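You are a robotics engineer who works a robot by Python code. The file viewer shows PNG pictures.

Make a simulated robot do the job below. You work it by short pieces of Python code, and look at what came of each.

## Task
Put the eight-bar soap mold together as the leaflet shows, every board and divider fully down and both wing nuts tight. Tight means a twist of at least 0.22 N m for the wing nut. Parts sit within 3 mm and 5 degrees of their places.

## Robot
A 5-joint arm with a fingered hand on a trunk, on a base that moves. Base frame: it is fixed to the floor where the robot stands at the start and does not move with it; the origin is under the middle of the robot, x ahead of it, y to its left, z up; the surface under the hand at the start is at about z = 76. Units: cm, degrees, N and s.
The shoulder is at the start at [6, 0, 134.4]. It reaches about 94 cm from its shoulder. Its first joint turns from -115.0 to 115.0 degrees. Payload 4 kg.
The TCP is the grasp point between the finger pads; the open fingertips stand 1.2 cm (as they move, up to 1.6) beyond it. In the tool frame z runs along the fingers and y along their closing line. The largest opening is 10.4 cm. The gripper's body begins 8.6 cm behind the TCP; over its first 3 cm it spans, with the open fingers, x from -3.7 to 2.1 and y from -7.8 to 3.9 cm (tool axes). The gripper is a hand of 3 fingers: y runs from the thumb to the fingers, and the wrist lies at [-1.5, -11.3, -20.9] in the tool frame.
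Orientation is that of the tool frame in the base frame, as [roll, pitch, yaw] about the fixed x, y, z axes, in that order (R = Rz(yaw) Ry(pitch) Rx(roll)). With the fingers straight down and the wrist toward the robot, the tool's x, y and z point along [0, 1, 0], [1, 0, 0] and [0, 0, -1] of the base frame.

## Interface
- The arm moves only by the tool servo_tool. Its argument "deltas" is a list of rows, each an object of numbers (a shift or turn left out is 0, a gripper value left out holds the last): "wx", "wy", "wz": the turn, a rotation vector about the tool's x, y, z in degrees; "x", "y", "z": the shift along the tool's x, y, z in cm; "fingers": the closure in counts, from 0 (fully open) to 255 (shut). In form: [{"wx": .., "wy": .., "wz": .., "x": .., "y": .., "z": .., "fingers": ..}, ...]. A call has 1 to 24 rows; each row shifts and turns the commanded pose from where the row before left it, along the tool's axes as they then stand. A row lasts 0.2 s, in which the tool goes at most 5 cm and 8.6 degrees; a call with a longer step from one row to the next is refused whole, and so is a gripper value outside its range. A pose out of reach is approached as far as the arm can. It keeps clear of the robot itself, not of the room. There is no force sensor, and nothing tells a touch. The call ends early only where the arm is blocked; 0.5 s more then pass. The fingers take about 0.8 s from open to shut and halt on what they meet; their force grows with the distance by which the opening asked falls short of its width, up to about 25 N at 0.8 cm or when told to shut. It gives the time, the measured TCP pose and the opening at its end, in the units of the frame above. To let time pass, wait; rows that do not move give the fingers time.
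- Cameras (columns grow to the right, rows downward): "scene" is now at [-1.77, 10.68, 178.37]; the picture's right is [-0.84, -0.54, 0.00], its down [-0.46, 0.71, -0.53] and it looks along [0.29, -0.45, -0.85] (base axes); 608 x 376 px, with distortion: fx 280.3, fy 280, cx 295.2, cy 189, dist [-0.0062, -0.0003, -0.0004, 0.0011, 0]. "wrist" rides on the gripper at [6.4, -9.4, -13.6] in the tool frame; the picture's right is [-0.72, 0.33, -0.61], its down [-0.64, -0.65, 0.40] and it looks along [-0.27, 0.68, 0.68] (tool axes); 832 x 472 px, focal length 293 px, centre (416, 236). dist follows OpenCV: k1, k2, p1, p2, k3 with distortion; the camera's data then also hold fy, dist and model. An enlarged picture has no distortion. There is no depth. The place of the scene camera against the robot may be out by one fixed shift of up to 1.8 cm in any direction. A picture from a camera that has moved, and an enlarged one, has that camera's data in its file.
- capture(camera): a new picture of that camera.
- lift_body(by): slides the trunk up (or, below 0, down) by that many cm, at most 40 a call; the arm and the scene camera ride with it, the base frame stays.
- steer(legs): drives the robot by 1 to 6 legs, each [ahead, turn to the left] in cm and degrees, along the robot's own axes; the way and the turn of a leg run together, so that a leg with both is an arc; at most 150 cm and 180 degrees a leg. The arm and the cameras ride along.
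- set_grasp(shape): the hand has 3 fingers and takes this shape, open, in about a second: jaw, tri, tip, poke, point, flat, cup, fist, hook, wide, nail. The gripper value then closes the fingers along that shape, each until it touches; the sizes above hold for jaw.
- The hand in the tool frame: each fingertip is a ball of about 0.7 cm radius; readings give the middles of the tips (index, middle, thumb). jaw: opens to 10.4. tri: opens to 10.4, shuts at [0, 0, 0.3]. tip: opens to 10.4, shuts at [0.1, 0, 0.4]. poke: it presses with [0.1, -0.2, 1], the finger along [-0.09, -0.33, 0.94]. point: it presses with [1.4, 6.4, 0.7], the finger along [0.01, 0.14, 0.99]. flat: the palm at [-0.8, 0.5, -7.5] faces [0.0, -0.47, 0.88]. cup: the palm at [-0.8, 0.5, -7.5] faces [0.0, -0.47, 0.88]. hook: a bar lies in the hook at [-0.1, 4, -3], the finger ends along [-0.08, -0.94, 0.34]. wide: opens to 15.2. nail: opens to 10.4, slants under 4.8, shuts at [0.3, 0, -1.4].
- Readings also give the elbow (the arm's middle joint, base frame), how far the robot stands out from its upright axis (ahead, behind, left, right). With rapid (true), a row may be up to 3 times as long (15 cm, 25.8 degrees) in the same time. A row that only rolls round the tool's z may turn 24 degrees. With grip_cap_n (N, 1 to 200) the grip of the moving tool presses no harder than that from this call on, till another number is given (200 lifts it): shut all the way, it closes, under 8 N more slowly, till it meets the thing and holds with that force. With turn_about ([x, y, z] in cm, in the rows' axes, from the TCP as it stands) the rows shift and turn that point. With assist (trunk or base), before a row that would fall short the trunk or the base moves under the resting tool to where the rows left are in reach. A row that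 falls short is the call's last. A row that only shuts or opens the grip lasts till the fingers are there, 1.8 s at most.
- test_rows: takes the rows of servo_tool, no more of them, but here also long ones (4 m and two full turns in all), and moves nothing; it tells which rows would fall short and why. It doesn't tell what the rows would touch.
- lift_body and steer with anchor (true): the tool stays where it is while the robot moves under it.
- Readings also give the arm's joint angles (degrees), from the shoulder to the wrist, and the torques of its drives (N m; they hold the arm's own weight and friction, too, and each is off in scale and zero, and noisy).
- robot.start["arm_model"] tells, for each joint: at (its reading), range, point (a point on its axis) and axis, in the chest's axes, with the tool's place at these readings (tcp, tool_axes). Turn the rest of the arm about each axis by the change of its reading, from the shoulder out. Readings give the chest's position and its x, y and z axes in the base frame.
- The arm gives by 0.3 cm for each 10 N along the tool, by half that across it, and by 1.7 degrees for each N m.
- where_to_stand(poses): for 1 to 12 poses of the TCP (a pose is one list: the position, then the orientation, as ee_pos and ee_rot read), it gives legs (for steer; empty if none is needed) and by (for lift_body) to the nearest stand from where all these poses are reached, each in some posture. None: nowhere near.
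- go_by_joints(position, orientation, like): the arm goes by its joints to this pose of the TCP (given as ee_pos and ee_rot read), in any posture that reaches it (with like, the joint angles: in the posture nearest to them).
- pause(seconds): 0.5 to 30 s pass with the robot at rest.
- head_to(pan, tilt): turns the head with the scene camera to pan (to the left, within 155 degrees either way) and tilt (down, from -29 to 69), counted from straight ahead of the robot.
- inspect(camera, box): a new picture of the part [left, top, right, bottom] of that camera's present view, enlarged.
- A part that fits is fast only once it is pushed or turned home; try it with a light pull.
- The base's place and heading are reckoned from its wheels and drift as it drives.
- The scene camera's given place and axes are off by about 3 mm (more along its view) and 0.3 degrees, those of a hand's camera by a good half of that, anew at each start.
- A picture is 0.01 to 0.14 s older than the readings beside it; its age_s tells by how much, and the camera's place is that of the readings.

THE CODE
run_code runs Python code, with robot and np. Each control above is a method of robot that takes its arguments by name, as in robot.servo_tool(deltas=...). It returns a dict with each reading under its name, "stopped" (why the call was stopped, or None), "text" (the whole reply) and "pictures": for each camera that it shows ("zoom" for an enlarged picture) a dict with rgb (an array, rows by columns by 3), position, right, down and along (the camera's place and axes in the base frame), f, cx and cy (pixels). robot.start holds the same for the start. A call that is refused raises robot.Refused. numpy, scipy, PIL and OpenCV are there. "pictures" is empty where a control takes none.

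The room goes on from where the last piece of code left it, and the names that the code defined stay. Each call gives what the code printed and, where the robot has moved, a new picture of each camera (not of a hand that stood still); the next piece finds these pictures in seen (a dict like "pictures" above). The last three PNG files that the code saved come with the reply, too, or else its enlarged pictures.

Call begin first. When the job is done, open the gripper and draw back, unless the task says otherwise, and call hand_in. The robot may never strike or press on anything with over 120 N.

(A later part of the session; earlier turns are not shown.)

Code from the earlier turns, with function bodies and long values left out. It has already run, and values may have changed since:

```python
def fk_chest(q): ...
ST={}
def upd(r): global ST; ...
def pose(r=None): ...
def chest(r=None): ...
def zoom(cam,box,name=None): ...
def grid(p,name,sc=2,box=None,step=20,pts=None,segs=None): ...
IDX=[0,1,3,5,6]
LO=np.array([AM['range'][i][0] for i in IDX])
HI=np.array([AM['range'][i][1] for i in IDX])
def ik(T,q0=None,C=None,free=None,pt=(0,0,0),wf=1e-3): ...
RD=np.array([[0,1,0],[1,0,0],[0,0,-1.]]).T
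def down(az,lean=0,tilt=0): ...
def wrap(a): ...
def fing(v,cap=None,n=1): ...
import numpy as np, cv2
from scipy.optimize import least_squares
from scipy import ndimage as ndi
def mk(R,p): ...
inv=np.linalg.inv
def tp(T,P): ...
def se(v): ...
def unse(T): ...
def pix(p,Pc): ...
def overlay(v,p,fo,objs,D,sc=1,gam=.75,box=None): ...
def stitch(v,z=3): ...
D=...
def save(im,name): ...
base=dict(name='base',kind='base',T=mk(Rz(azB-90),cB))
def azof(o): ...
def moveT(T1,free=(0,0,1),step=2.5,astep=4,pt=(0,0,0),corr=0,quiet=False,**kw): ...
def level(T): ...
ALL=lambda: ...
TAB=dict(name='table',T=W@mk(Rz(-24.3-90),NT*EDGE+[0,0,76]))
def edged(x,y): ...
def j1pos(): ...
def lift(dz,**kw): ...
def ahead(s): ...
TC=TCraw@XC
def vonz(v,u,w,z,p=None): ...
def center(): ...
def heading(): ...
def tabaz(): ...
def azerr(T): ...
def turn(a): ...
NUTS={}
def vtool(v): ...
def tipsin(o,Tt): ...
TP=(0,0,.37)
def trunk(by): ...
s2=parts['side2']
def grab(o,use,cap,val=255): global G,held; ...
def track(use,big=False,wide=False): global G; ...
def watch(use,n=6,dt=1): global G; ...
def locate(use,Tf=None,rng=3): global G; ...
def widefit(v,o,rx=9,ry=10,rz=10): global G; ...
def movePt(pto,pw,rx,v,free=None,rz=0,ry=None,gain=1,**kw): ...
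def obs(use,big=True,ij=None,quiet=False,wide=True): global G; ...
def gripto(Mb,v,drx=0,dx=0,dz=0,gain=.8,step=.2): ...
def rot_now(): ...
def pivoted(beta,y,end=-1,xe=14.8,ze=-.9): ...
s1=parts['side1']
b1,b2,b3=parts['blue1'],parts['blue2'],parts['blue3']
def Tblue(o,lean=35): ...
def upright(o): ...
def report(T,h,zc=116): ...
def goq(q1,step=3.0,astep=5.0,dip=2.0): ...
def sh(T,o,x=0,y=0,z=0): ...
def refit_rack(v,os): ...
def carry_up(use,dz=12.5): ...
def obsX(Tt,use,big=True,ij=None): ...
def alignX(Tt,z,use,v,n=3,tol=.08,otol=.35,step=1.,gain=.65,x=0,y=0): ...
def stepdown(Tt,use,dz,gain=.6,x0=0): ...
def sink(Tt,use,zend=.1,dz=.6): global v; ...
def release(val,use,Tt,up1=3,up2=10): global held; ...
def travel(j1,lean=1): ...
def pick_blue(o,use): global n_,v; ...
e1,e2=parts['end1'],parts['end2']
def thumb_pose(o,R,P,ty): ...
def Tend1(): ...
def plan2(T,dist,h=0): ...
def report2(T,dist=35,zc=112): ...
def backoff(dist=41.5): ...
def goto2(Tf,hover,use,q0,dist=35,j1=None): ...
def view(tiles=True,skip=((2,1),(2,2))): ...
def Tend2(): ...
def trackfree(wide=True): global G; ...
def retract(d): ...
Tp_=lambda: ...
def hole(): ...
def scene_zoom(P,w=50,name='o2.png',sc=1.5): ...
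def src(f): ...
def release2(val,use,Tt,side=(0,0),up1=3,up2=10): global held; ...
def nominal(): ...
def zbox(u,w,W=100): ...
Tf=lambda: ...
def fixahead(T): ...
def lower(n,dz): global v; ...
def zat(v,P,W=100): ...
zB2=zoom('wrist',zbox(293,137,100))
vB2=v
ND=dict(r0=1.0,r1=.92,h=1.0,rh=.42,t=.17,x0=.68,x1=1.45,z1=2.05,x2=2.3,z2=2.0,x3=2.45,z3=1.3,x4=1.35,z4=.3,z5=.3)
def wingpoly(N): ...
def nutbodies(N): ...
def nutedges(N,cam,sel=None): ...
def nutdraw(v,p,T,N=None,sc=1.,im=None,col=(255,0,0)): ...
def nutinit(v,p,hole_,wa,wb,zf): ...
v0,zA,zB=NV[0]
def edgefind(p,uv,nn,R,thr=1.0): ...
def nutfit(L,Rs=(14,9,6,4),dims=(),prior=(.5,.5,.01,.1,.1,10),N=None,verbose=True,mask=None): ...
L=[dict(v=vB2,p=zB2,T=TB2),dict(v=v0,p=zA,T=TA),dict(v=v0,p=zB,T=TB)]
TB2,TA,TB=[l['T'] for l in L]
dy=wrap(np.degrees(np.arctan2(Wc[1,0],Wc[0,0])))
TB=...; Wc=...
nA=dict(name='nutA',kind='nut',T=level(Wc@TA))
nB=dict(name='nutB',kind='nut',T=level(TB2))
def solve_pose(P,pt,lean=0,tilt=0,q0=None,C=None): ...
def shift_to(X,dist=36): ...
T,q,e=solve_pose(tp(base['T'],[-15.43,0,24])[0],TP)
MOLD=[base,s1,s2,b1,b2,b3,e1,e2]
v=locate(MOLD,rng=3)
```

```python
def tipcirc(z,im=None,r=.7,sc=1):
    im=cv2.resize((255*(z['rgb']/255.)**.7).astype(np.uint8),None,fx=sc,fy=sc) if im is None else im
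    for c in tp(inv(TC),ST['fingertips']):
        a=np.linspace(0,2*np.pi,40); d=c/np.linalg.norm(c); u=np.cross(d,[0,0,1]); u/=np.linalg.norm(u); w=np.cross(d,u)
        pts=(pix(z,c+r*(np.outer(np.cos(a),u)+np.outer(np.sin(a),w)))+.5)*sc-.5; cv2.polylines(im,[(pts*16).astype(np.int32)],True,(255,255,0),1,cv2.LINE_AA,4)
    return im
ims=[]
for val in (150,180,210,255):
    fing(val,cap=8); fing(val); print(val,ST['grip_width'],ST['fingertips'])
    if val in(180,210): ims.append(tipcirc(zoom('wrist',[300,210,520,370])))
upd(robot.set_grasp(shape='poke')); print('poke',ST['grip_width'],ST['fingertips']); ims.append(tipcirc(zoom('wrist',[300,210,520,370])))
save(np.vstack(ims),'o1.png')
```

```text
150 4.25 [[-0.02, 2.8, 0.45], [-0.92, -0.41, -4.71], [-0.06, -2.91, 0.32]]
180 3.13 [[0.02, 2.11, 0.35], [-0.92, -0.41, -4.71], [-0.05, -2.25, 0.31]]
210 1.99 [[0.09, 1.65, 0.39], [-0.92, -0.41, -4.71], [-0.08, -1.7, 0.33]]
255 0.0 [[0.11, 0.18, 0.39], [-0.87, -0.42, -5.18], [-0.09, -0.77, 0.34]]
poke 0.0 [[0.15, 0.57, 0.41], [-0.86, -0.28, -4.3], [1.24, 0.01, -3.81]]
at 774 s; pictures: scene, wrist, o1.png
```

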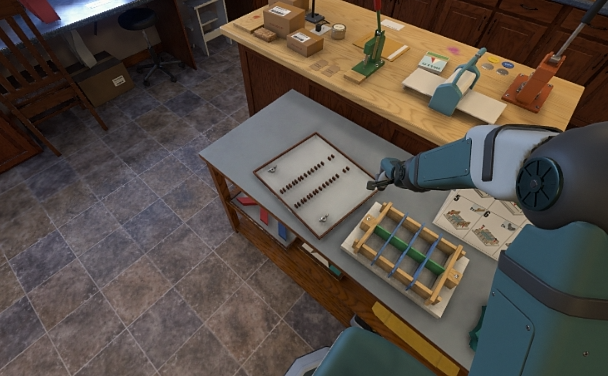

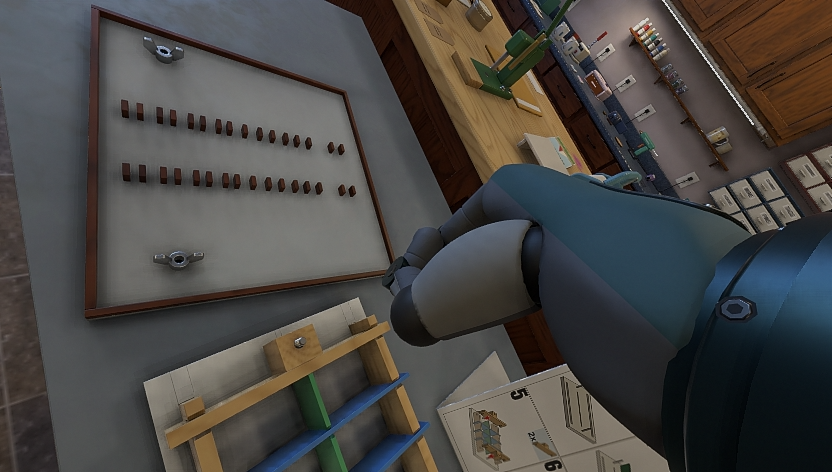

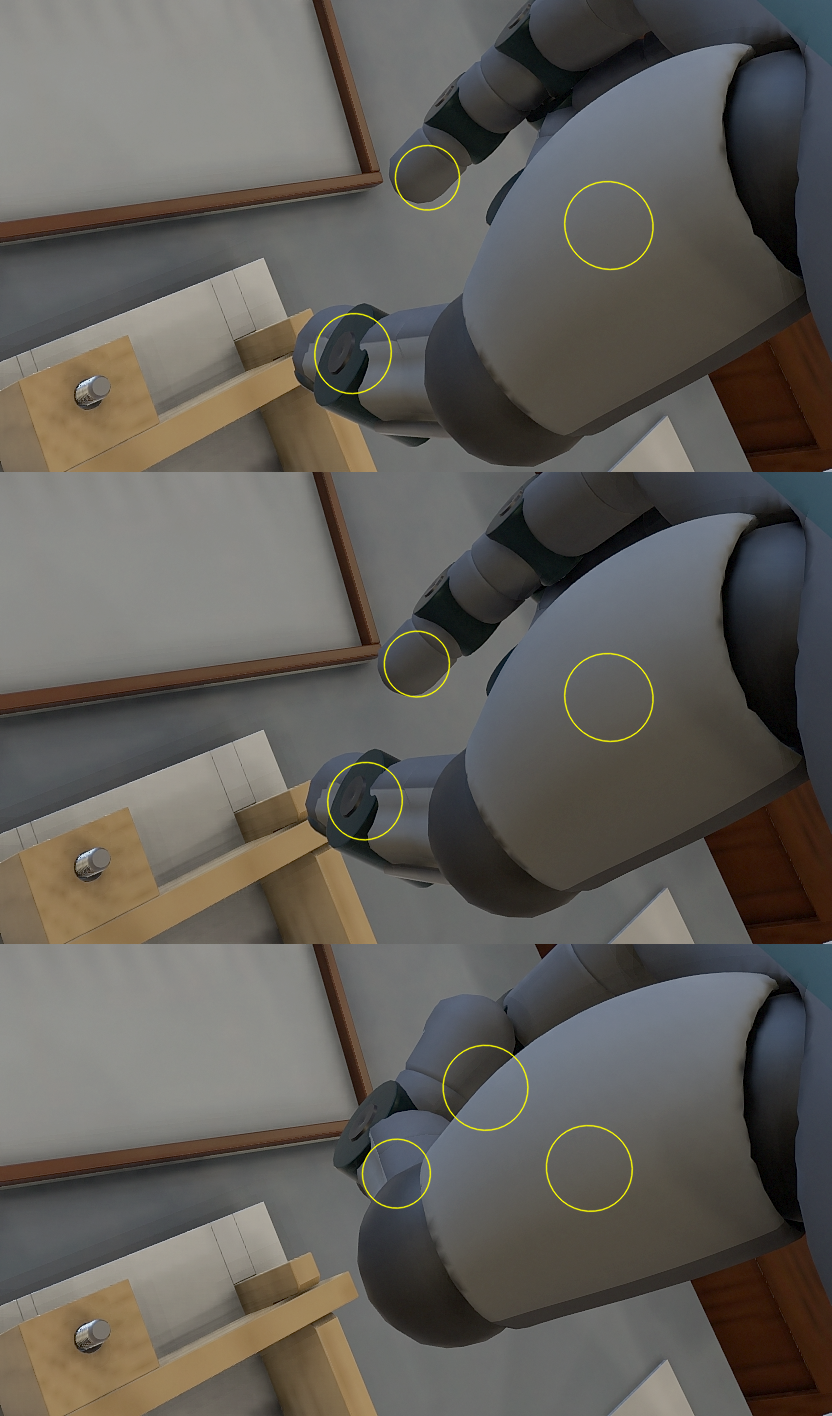

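```python
upd(robot.set_grasp(shape='tip')); fing(180,cap=8); fing(180)
PP=np.array([0,-.04,.36])
def nmask(v,Pc):
    uv=np.round(pix(v['full'],Pc)).astype(int); uv[:,0]=uv[:,0].clip(0,831); uv[:,1]=uv[:,1].clip(0,471); return v['nmask'][uv[:,1],uv[:,0]]==0
def fingmask():
    M=np.zeros((472,832),np.uint8); t=pix(dict(f=292.6,cx=416,cy=236),tp(inv(TC),ST['fingertips'])); i=lambda a:tuple(int(round(b)) for b in a)
    cv2.line(M,i(t[2]+[-4,-1]),i(t[2]+[-1,1]),1,27); cv2.line(M,i(t[2]+[4,4]),i(t[2]+[60,8]),1,36); cv2.line(M,i(t[0]+[-1,-1]),i(t[0]+[30,-35]),1,20)
    cv2.circle(M,(482,310),66,1,-1); cv2.circle(M,(445,305),34,1,-1); M[:,490:]=1
    return M
def nutlook(n_,v=None,W=120,prior=(.5,.5,.15,.3,.3,5),Rs=(20,12,7,4),verbose=True):
    v=v or view(False); v['nmask']=fingmask(); p=zat(v,tp(n_['T'],[0,0,1.2]),W); l=dict(v=v,p=p,T=n_['T'].copy()); nutfit([l],Rs=Rs,prior=prior,mask=nmask,verbose=verbose); n_['T']=l['T']; return l
def topose(P,pt,lean=0,tilt=0,step=1.5):
    T,q,e=solve_pose(np.array(P,float),pt,lean,tilt); assert e<.02; return moveT(T,free=[0,0,1],pt=tuple(pt),step=step,quiet=True)
topose(tp(nB['T'],[0,0,24])[0],PP,step=2.5); trunk(112-ST['chest position'][2])
ims=[]
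for h in (10,4.5):
    topose(tp(nB['T'],[0,0,h])[0],PP); l=nutlook(nB,Rs=(30,20,12,7,4)); print(unse(inv(base['T'])@nB['T']).round(2),nB['T'][:3,3].round(2)); ims.append(tipcirc(l['p'],nutdraw(l['v'],l['p'],l['T'])))
save(np.vstack(ims),'o1.png'); print(tipsin(nB,pose()).round(2),ST['joint angles'])
```

```text
nut (100, 111) d [-0.22 -0.15 -0.15 -0.07 -0.14 -0.04] sd [0.03 0.01 0.07 0.19 0.23 0.13]
[-28.85  -6.51  -1.9   -0.18  -0.04 -99.38] [ 25.34 -46.77  76.33]
  nut (11, 82) d [-0.21  0.19 -0.02 -0.05 -0.02  0.54] sd [0.09 0.05 0.13 0.3  0.3  0.91]
[-28.63  -6.33  -1.92  -0.23  -0.02 -98.84] [ 25.45 -47.03  76.31]
[[-1.01 -2.07  4.4 ]
 [-0.23  0.59  9.62]
 [ 1.5   1.76  4.47]] [-48.7, 49.3, 0.0, 101.6, 0.0, -7.9, -0.2]
at 783 s; pictures: scene, wrist, o1.png
```

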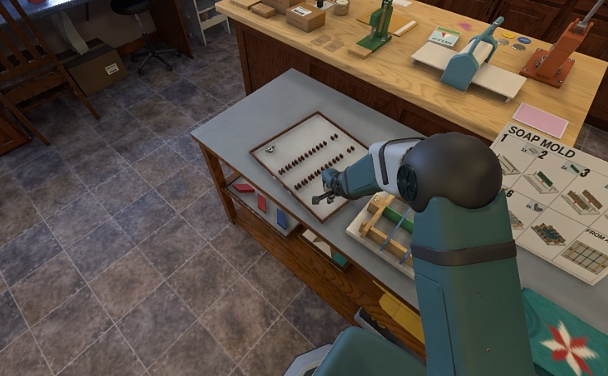

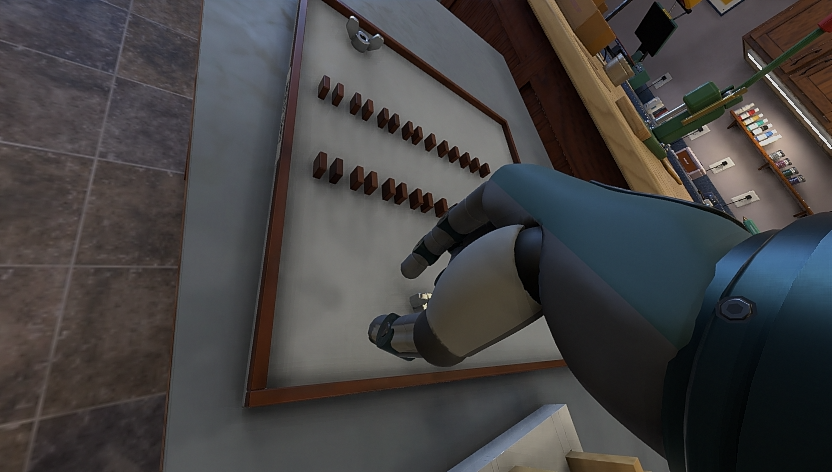

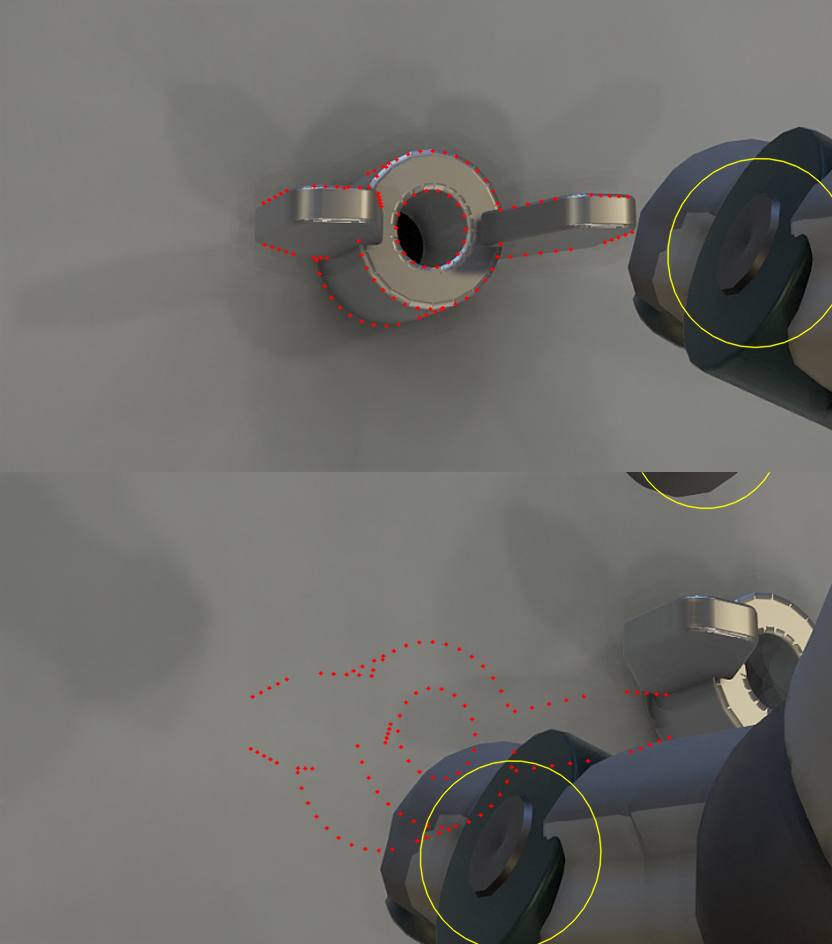

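```python
v=view(); S=stitch(v)
im=overlay(v,S,MOLD,ALL(),D,sc=1)
for n_ in (nA,nB): nutdraw(v,S,n_['T'],im=im,col=(0,255,0))
save(im[:,500:2000],'o1.png')
scene_zoom(nB['T'][:3,3],w=90,name='o2.png')
print(ST['text'][:1500])
```

```text
clock: 783.0
ee_pos: [25.34, -46.75, 81.13]
ee_rot: [180.0, 0.1, 122.5]
grip_width: 2.95
shape: tip
fingertips: [[-0.06, 2.23, 0.42], [-0.85, -0.44, -4.8], [0.02, -2.35, 0.35]]
joint angles: [-48.7, 49.3, 0.0, 101.6, 0.0, -7.9, -0.2]
joint torques: [-0.31, -18.46, 0.19, -3.83, 0.08, -0.72, 0.07]
elbow: [-0.93, -65.1, 131.12]
joints allow a turn about the tool's z of: [0.0, 0.0]
trunk travel left (down, up): [-63.3, 35.7]
robot x, y, heading: [-30.66, -78.41, -16.3]
stands out: [48.8, 28.6, 50.4, 32.6]
chest position: [-30.52, -78.42, 111.93]
chest axes: [[0.9591, -0.2831, 0.0], [0.2831, 0.9591, -0.0002], [0.0001, 0.0002, 1.0]]
head pan, tilt: [40.1, 55.0]
at 783 s; pictures: o1.png, o2.png
```

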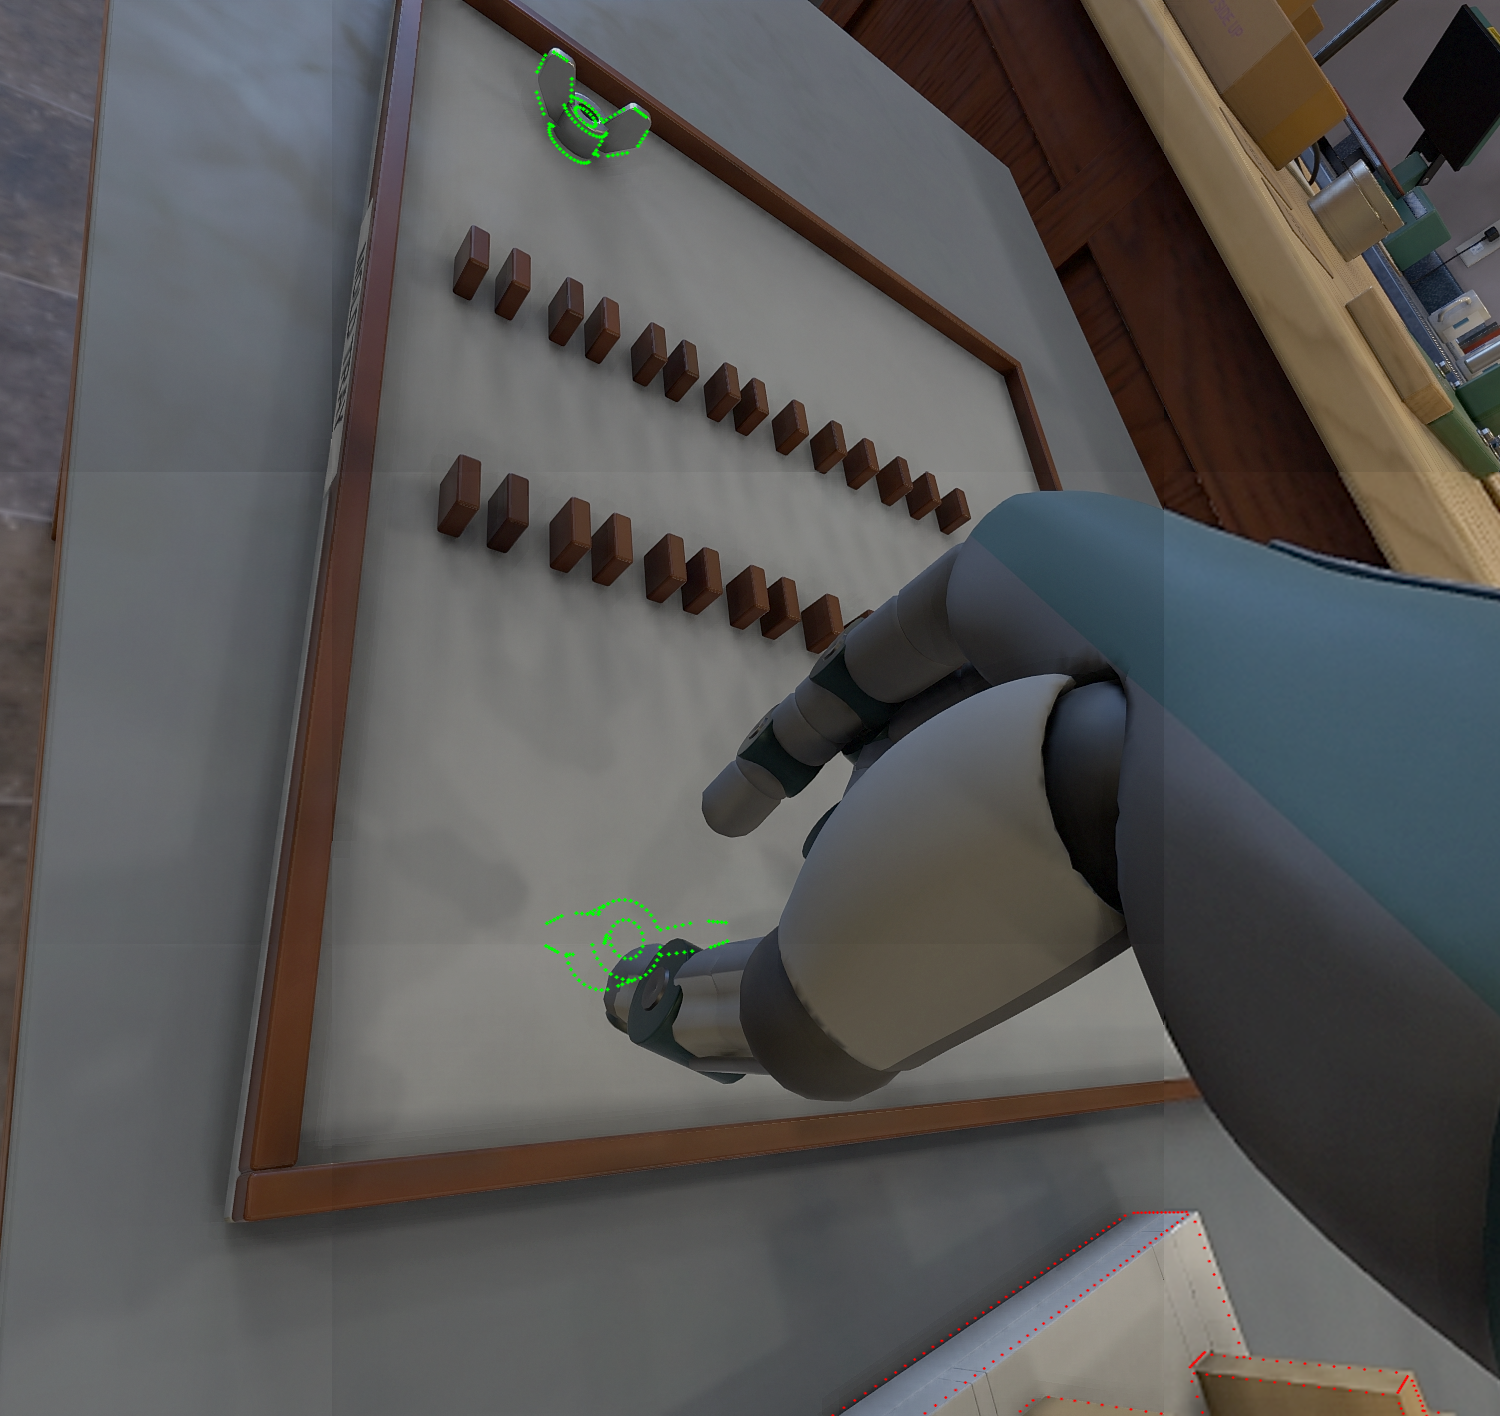

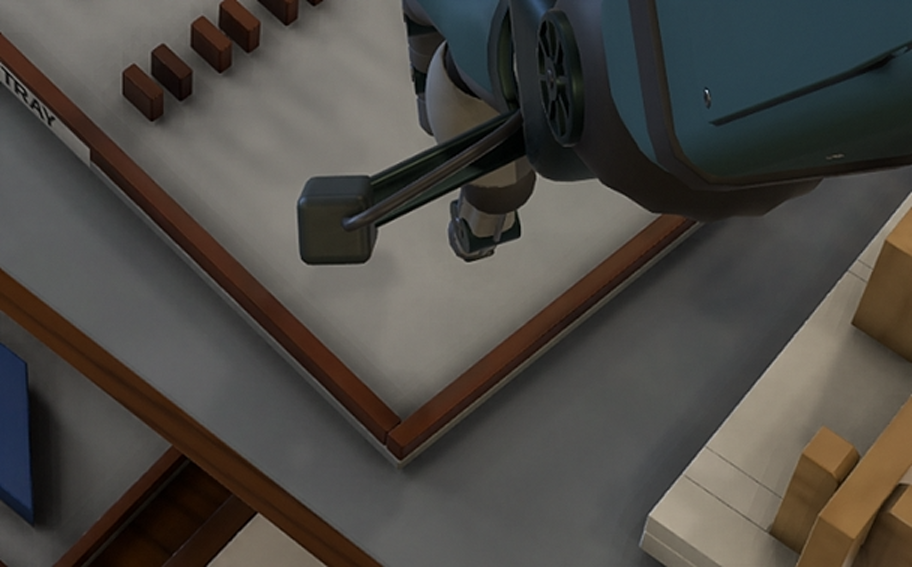

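```python
lift(10,step=1.5)
v=view(); S=stitch(v)
im=overlay(v,S,MOLD,ALL(),D,sc=1)
for n_ in (nA,nB): nutdraw(v,S,n_['T'],im=im,col=(0,255,0))
save(im[:,300:1800],'o1.png')
scene_zoom(nB['T'][:3,3],w=120,name='o2.png')
```

```text
move err [ 0.08 -0.24  0.04] ori [-0.03 -0.14  0.  ] q [-48.6  36.6 103.7   2.6  -0.3]
at 785 s; pictures: scene, wrist, o1.png, o2.png
```

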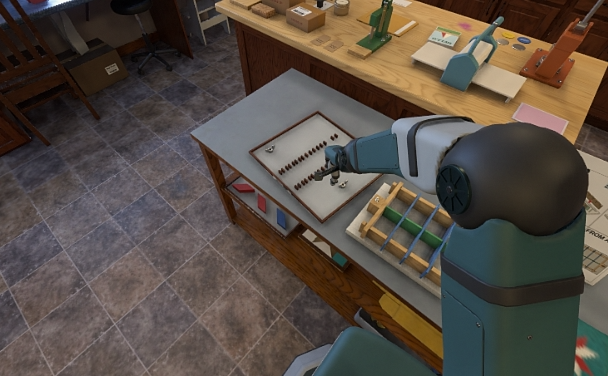

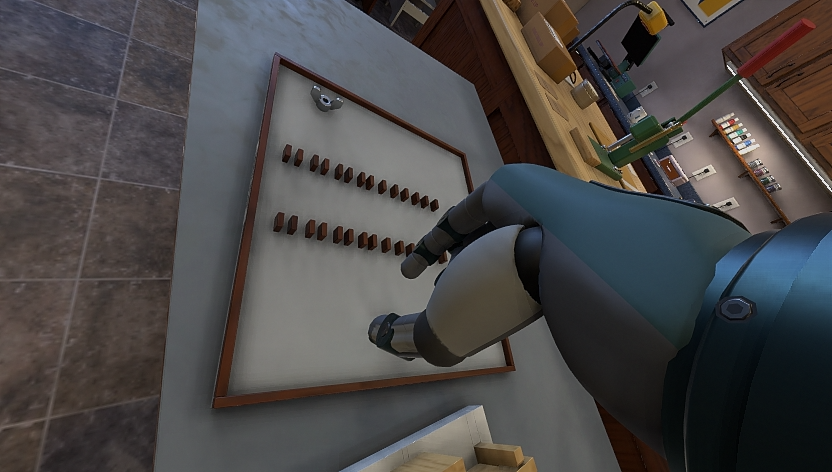

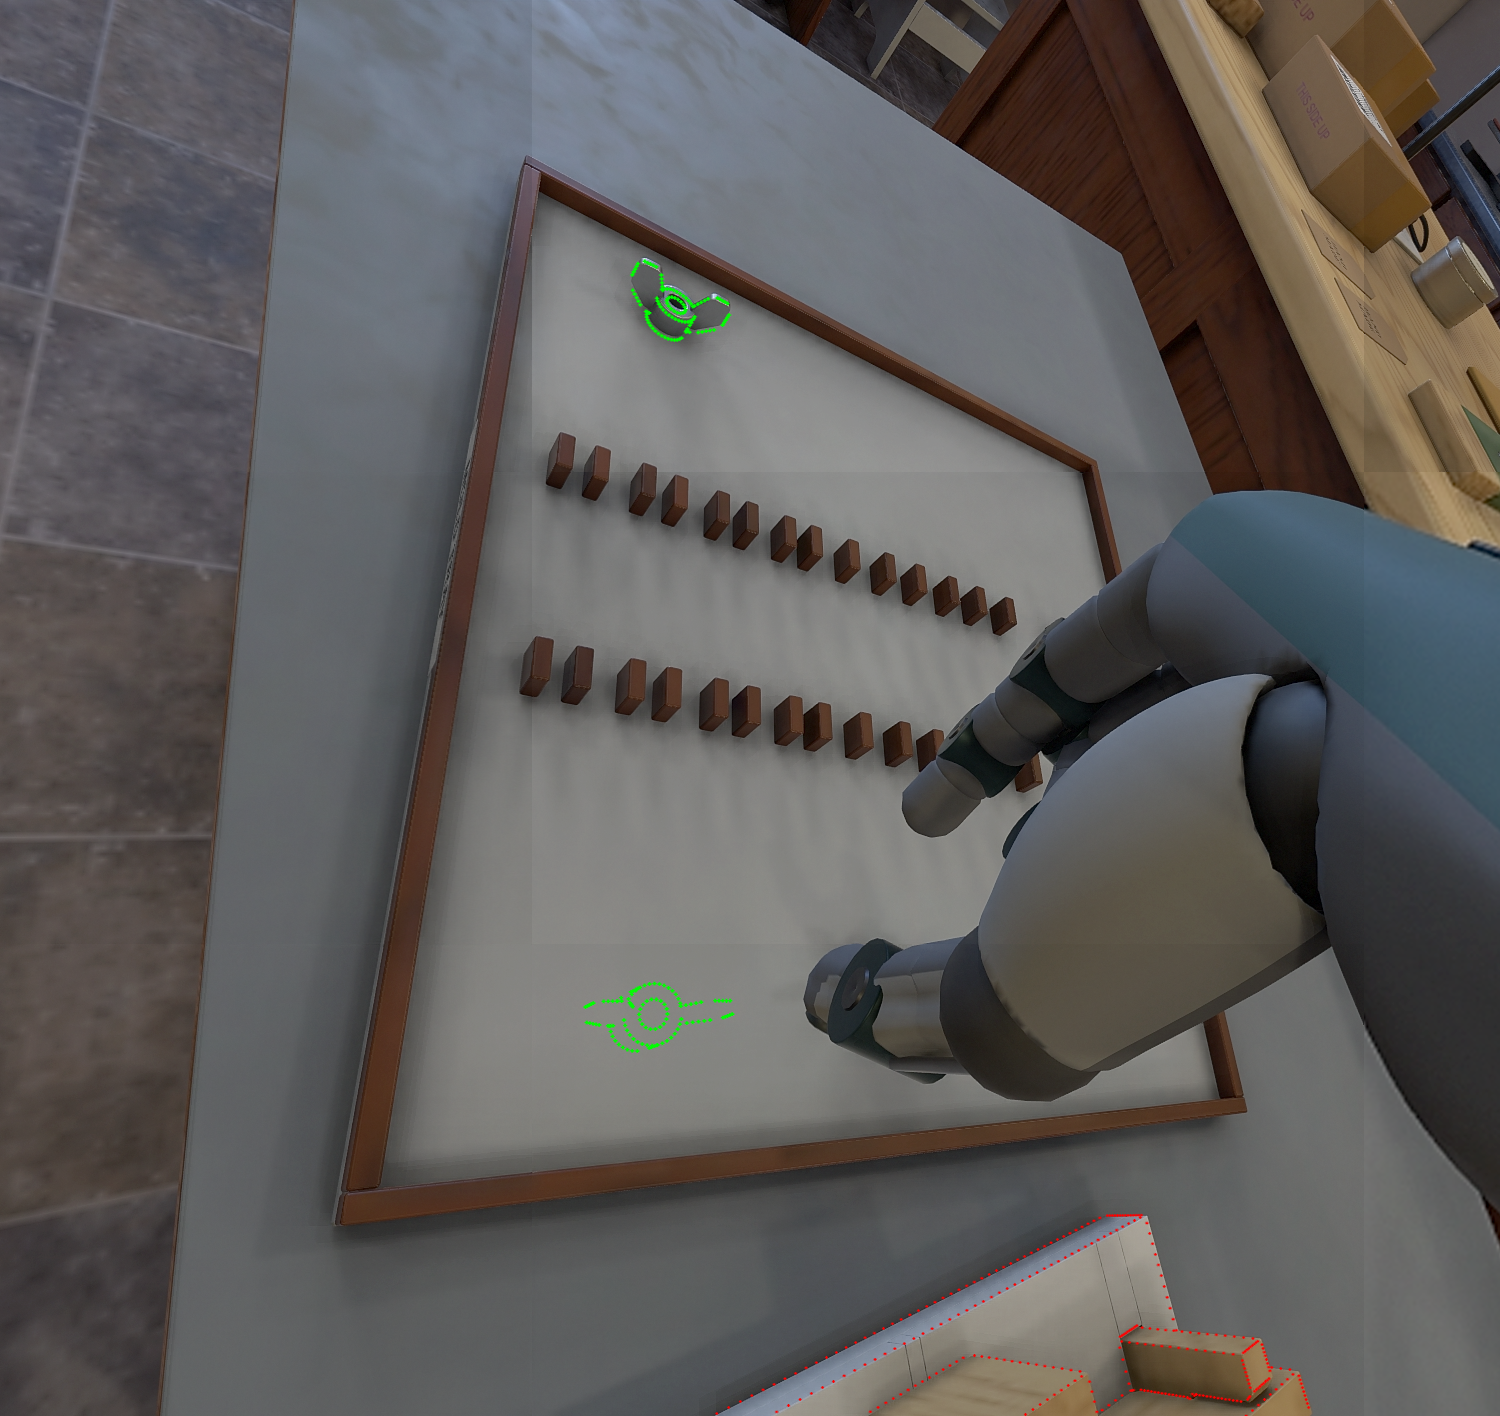

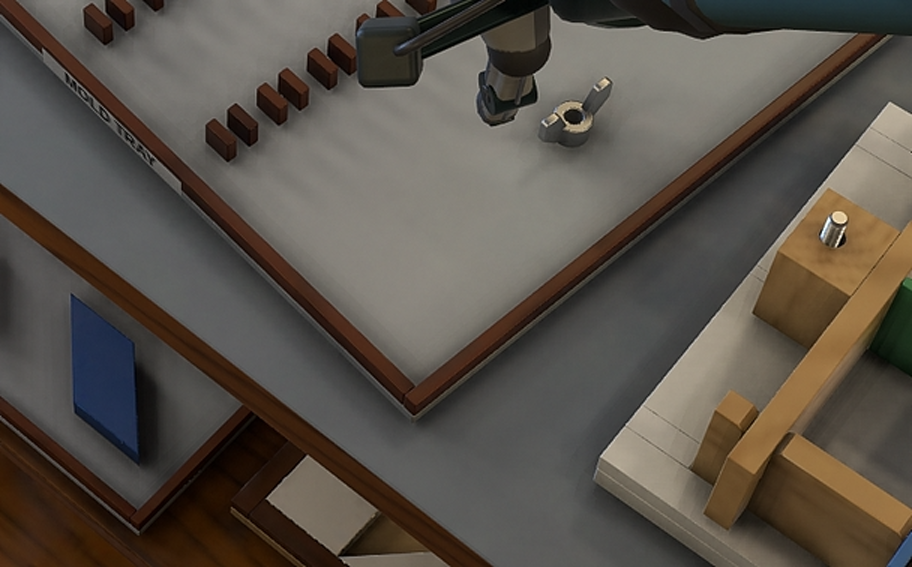

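```python
nB['T']=nB['T']@se([-9,0,0,0,0,0]); print(unse(inv(base['T'])@nB['T']).round(2))
topose(tp(nB['T'],[0,0,11])[0],PP)
v=view(False); p=zat(v,tp(nB['T'],[0,0,1.2]),200)
save(grid(dict(p,rgb=nutdraw(v,p,nB['T'])),None,1.5,step=50),'o1.png')
```

```text
[-27.25   2.56  -1.94  -0.23  -0.02 -98.84]
at 787 s; pictures: scene, wrist, o1.png
```

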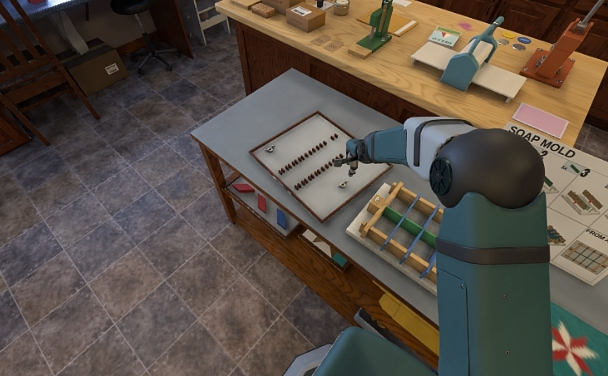

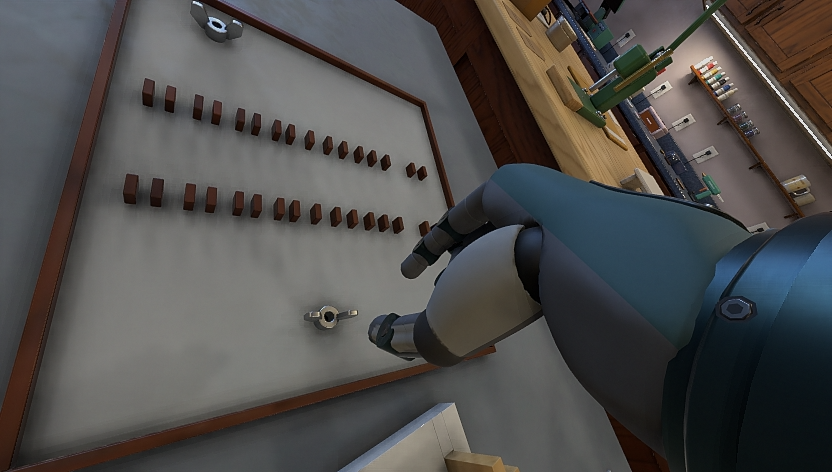

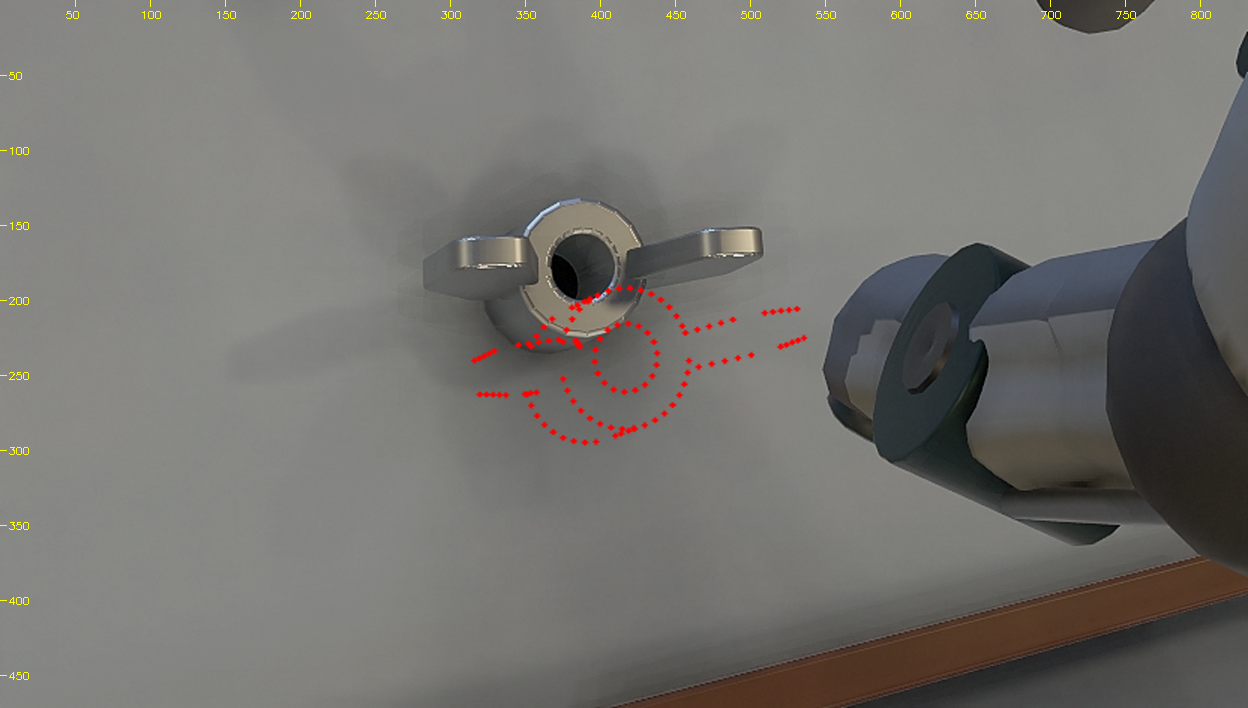

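```python
c=vonz(v,389,178,nB['T'][2,3]+1.2,p); nB['T']=level(nB['T']); nB['T'][:2,3]=c[:2]
l=nutlook(nB,v); print(unse(inv(base['T'])@nB['T']).round(2))
for ln in (-8,0,8):
    T,q,e=solve_pose(tp(nB['T'],[0,0,.92])[0],PP,ln); y=(inv(nB['T'])@T)[:3,1]; print(ln,np.degrees(np.arctan2(y[1],y[0])).round(1),q[IDX].round(1))
```

```text
nut (100, 111) d [ 0.04 -0.    0.06  0.16 -0.11 -2.95] sd [0.03 0.01 0.07 0.19 0.23 0.14]
[ -28.51    2.25   -1.88    0.03   -0.22 -101.79]
-8 -114.2 [-43.5  60.1  85.2  -3.1 -13.1]
0 -125.5 [-42.7  60.2  85.   -2.2   0. ]
8 -136.7 [-42.   60.   86.5  -4.2  13.2]
at 787 s; pictures: 1922_zoom.png
```

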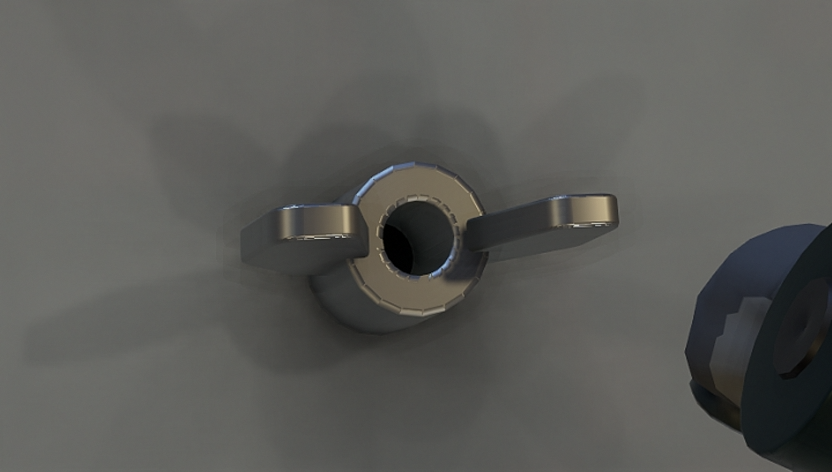

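```python
LN=-8; ims=[]
for h in (6.5,3.2):
    topose(tp(nB['T'],[0,0,h])[0],PP,LN,step=1.); l=nutlook(nB,Rs=(30,20,12,7,4)); print(nB['T'][:3,3].round(2),tp(inv(nB['T'])@pose(),PP).round(2)); ims.append(tipcirc(l['p'],nutdraw(l['v'],l['p'],l['T'])))
    if l['inl'][0]<.6*l['inl'][1]: break
save(np.vstack(ims),'o1.png'); print(tipsin(nB,pose()).round(2),ST['joint angles'])
```

```text
nut (81, 104) d [-0.28  0.02  0.02  0.28  0.05  0.13] sd [0.03 0.01 0.05 0.18 0.21 0.12]
[ 33.89 -49.72  76.37] [[0.1  0.19 6.61]]
  nut (77, 97) d [ 0.32  0.01  0.11 -0.02  0.12 -0.05] sd [0.03 0.01 0.04 0.18 0.21 0.12]
[ 33.61 -49.57  76.48] [[-0.28 -0.15  3.05]]
[[-1.29 -2.19  3.01]
 [-0.24  0.3   8.27]
 [ 0.69  1.94  3.04]] [-43.4, 57.3, 0.0, 86.3, 0.0, -1.5, -13.2]
at 790 s; pictures: scene, wrist, o1.png
```

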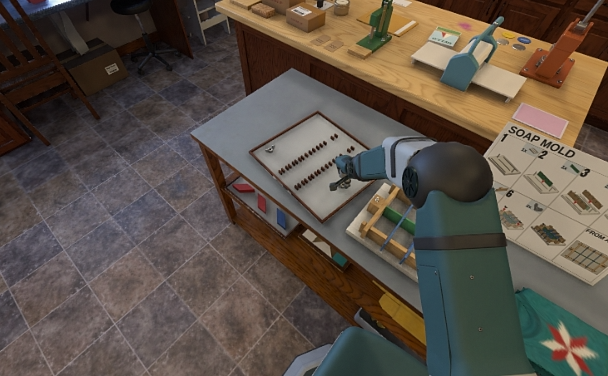

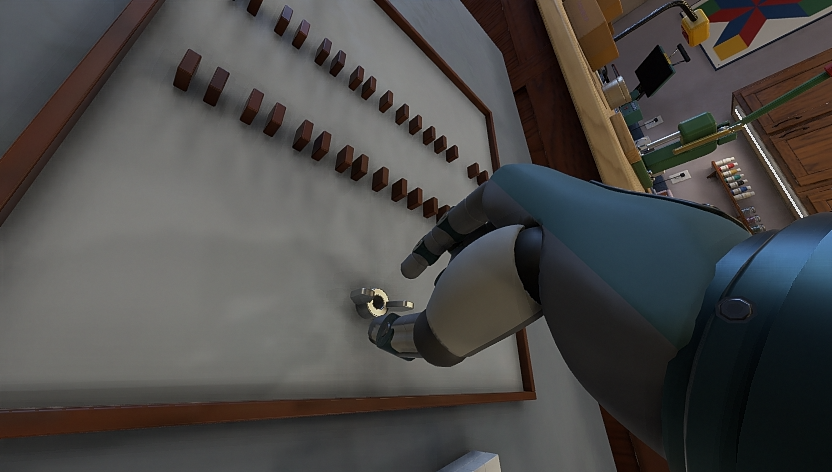

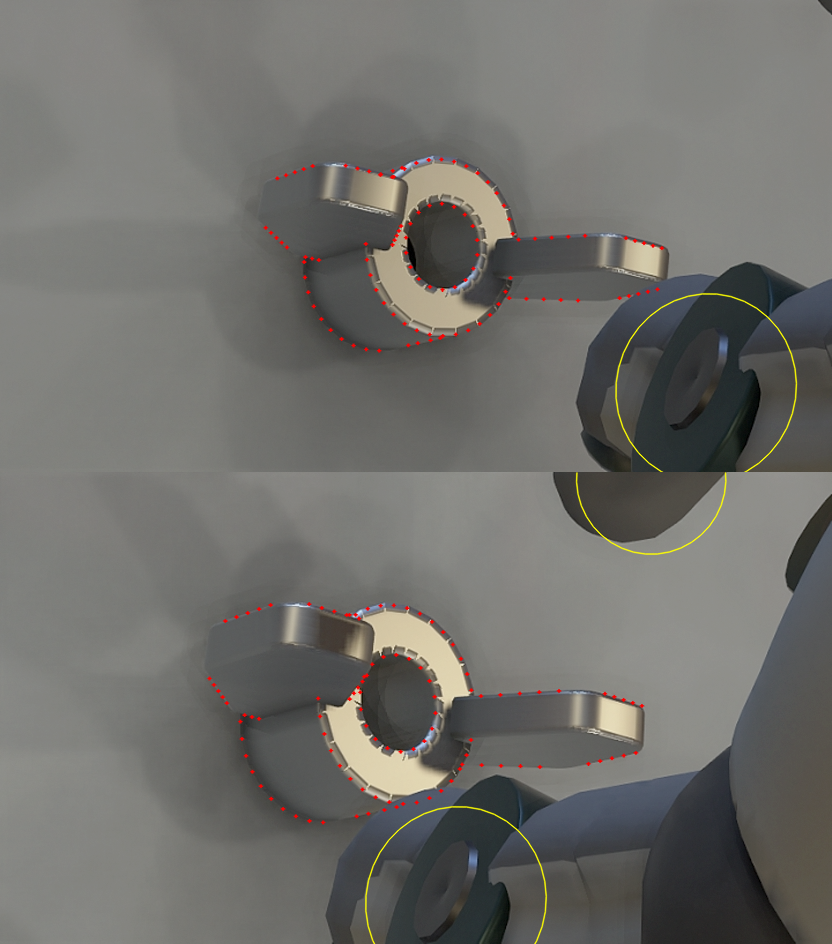

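```python
def nservo(n_,P,pt,n=3,tol=.06,gain=.7,step=.5,l=None,**kw):
    """bring tool point pt to P (nut frame); orientation is kept, up to yaw"""
    for i in range(n+1):
        if l is None or i: l=nutlook(n_,verbose=False,**kw)
        cur=vtool(l['v']); e=tp(inv(n_['T'])@cur,pt)[0]-P; print('  err',e.round(2),l['inl'])
        if np.abs(e).max()<tol or i==n or l['inl'][0]<.5*l['inl'][1]: return l
        T=pose(); T[:3,3]-=n_['T'][:3,:3]@(e-(1-gain)*np.clip(e,-.2,.2)); moveT(T,free=[0,0,1],pt=tuple(pt),step=step,quiet=True)
nB['T']=level(nB['T'])
l=nservo(nB,[0,0,1.6],PP,n=1,l=l)
l=nservo(nB,[0,0,.95],PP,n=3,l=l,step=.3)
save(tipcirc(l['p'],nutdraw(l['v'],l['p'],l['T'],sc=1.5),sc=1.5),'o1.png'); print(tipsin(nB,vtool(l['v'])).round(2),nB['T'][:3,3].round(2),np.array(ST['joint torques'])[IDX])
```

```text
err [-0.3  -0.08  1.45] (77, 97)
  err [-0.1  -0.01  0.06] (68, 88)
  err [-0.1  -0.01  0.71] (68, 88)
  err [-0.1  -0.08  0.03] (65, 77)
  err [-0.05 -0.05 -0.01] (67, 77)
[[-1.06 -2.09  0.89]
 [-0.02  0.38  6.16]
 [ 0.93  2.04  0.94]] [ 33.65 -49.62  76.7 ] [ -0.37 -20.3   -4.01  -0.81   0.01]
at 792 s; pictures: scene, wrist, o1.png
```

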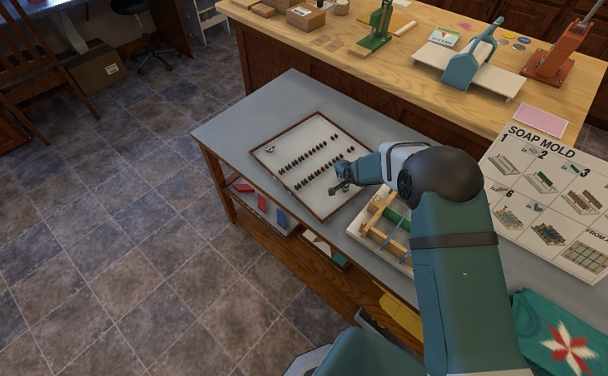

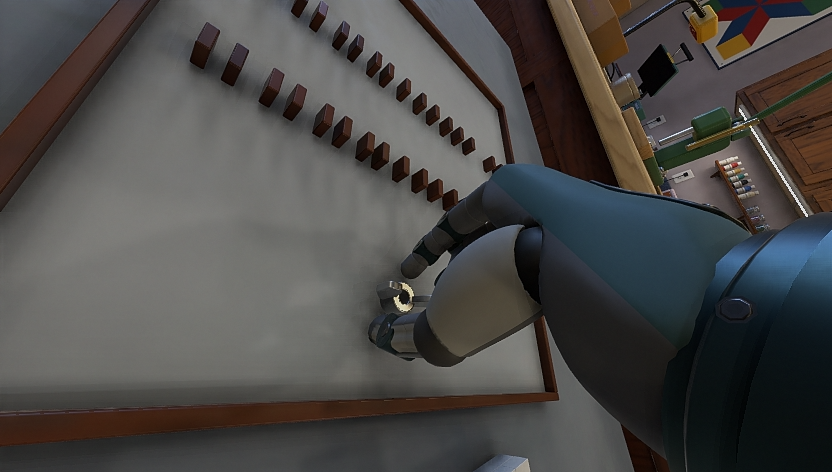

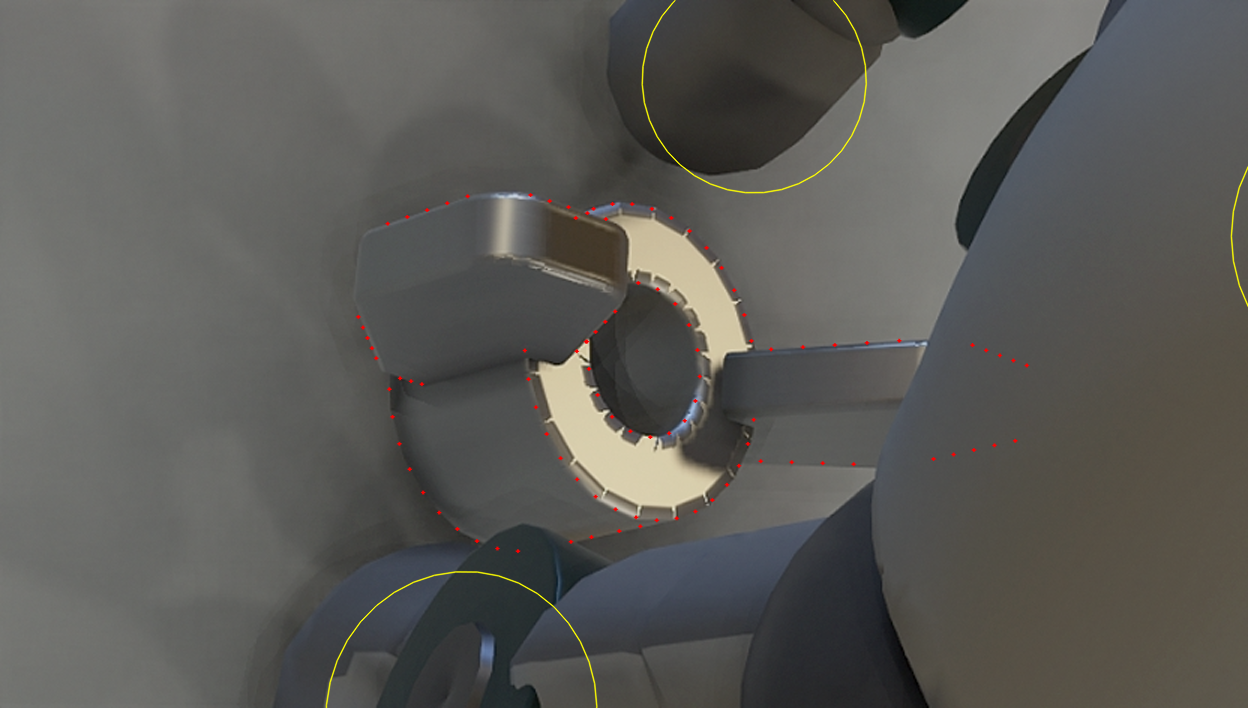

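```python
def tq(n=1):
    a=[np.array(ST['joint torques'])[IDX]]
    for i in range(n-1): upd(robot.servo_tool(deltas=[{}])); a.append(np.array(ST['joint torques'])[IDX])
    return np.mean(a,0)
def dmove(d,pt=PP,step=.3):
    T=pose(); T[:3,3]+=d; return moveT(T,free=[0,0,1],pt=tuple(pt),step=step,quiet=True)
print(ST['ee_pos'],tq(3).round(2))
for i in range(5):
    dmove([0,0,-.12]); t=tq(3); l=nutlook(nB,verbose=False,Rs=(12,7,4)); print(ST['ee_pos'],t.round(2),tp(inv(nB['T'])@vtool(l['v']),PP)[0].round(2),nB['T'][:3,3].round(2),ST['fingertips'][0],ST['fingertips'][2])
    if t[2]>-3.0 or t[1]>-18.3: break
```

```text
[33.64, -49.59, 77.84] [ -0.4  -20.15  -4.26  -0.7    0.06]
[33.65, -49.58, 77.82] [ -0.54 -18.54  -3.74  -0.46   0.06] [-0.05 -0.05  0.89] [ 33.65 -49.6   76.72] [-0.06, 2.23, 0.42] [0.02, -2.35, 0.35]
[33.51, -49.47, 77.95] [ -0.73 -17.6   -2.86  -0.31   0.08] [ 0.03 -0.09  0.93] [ 33.65 -49.62  76.64] [-0.05, 2.54, 0.4] [0.08, -2.56, 0.36]
at 796 s; pictures: scene, wrist, 1946_zoom.png, 1951_zoom.png
```

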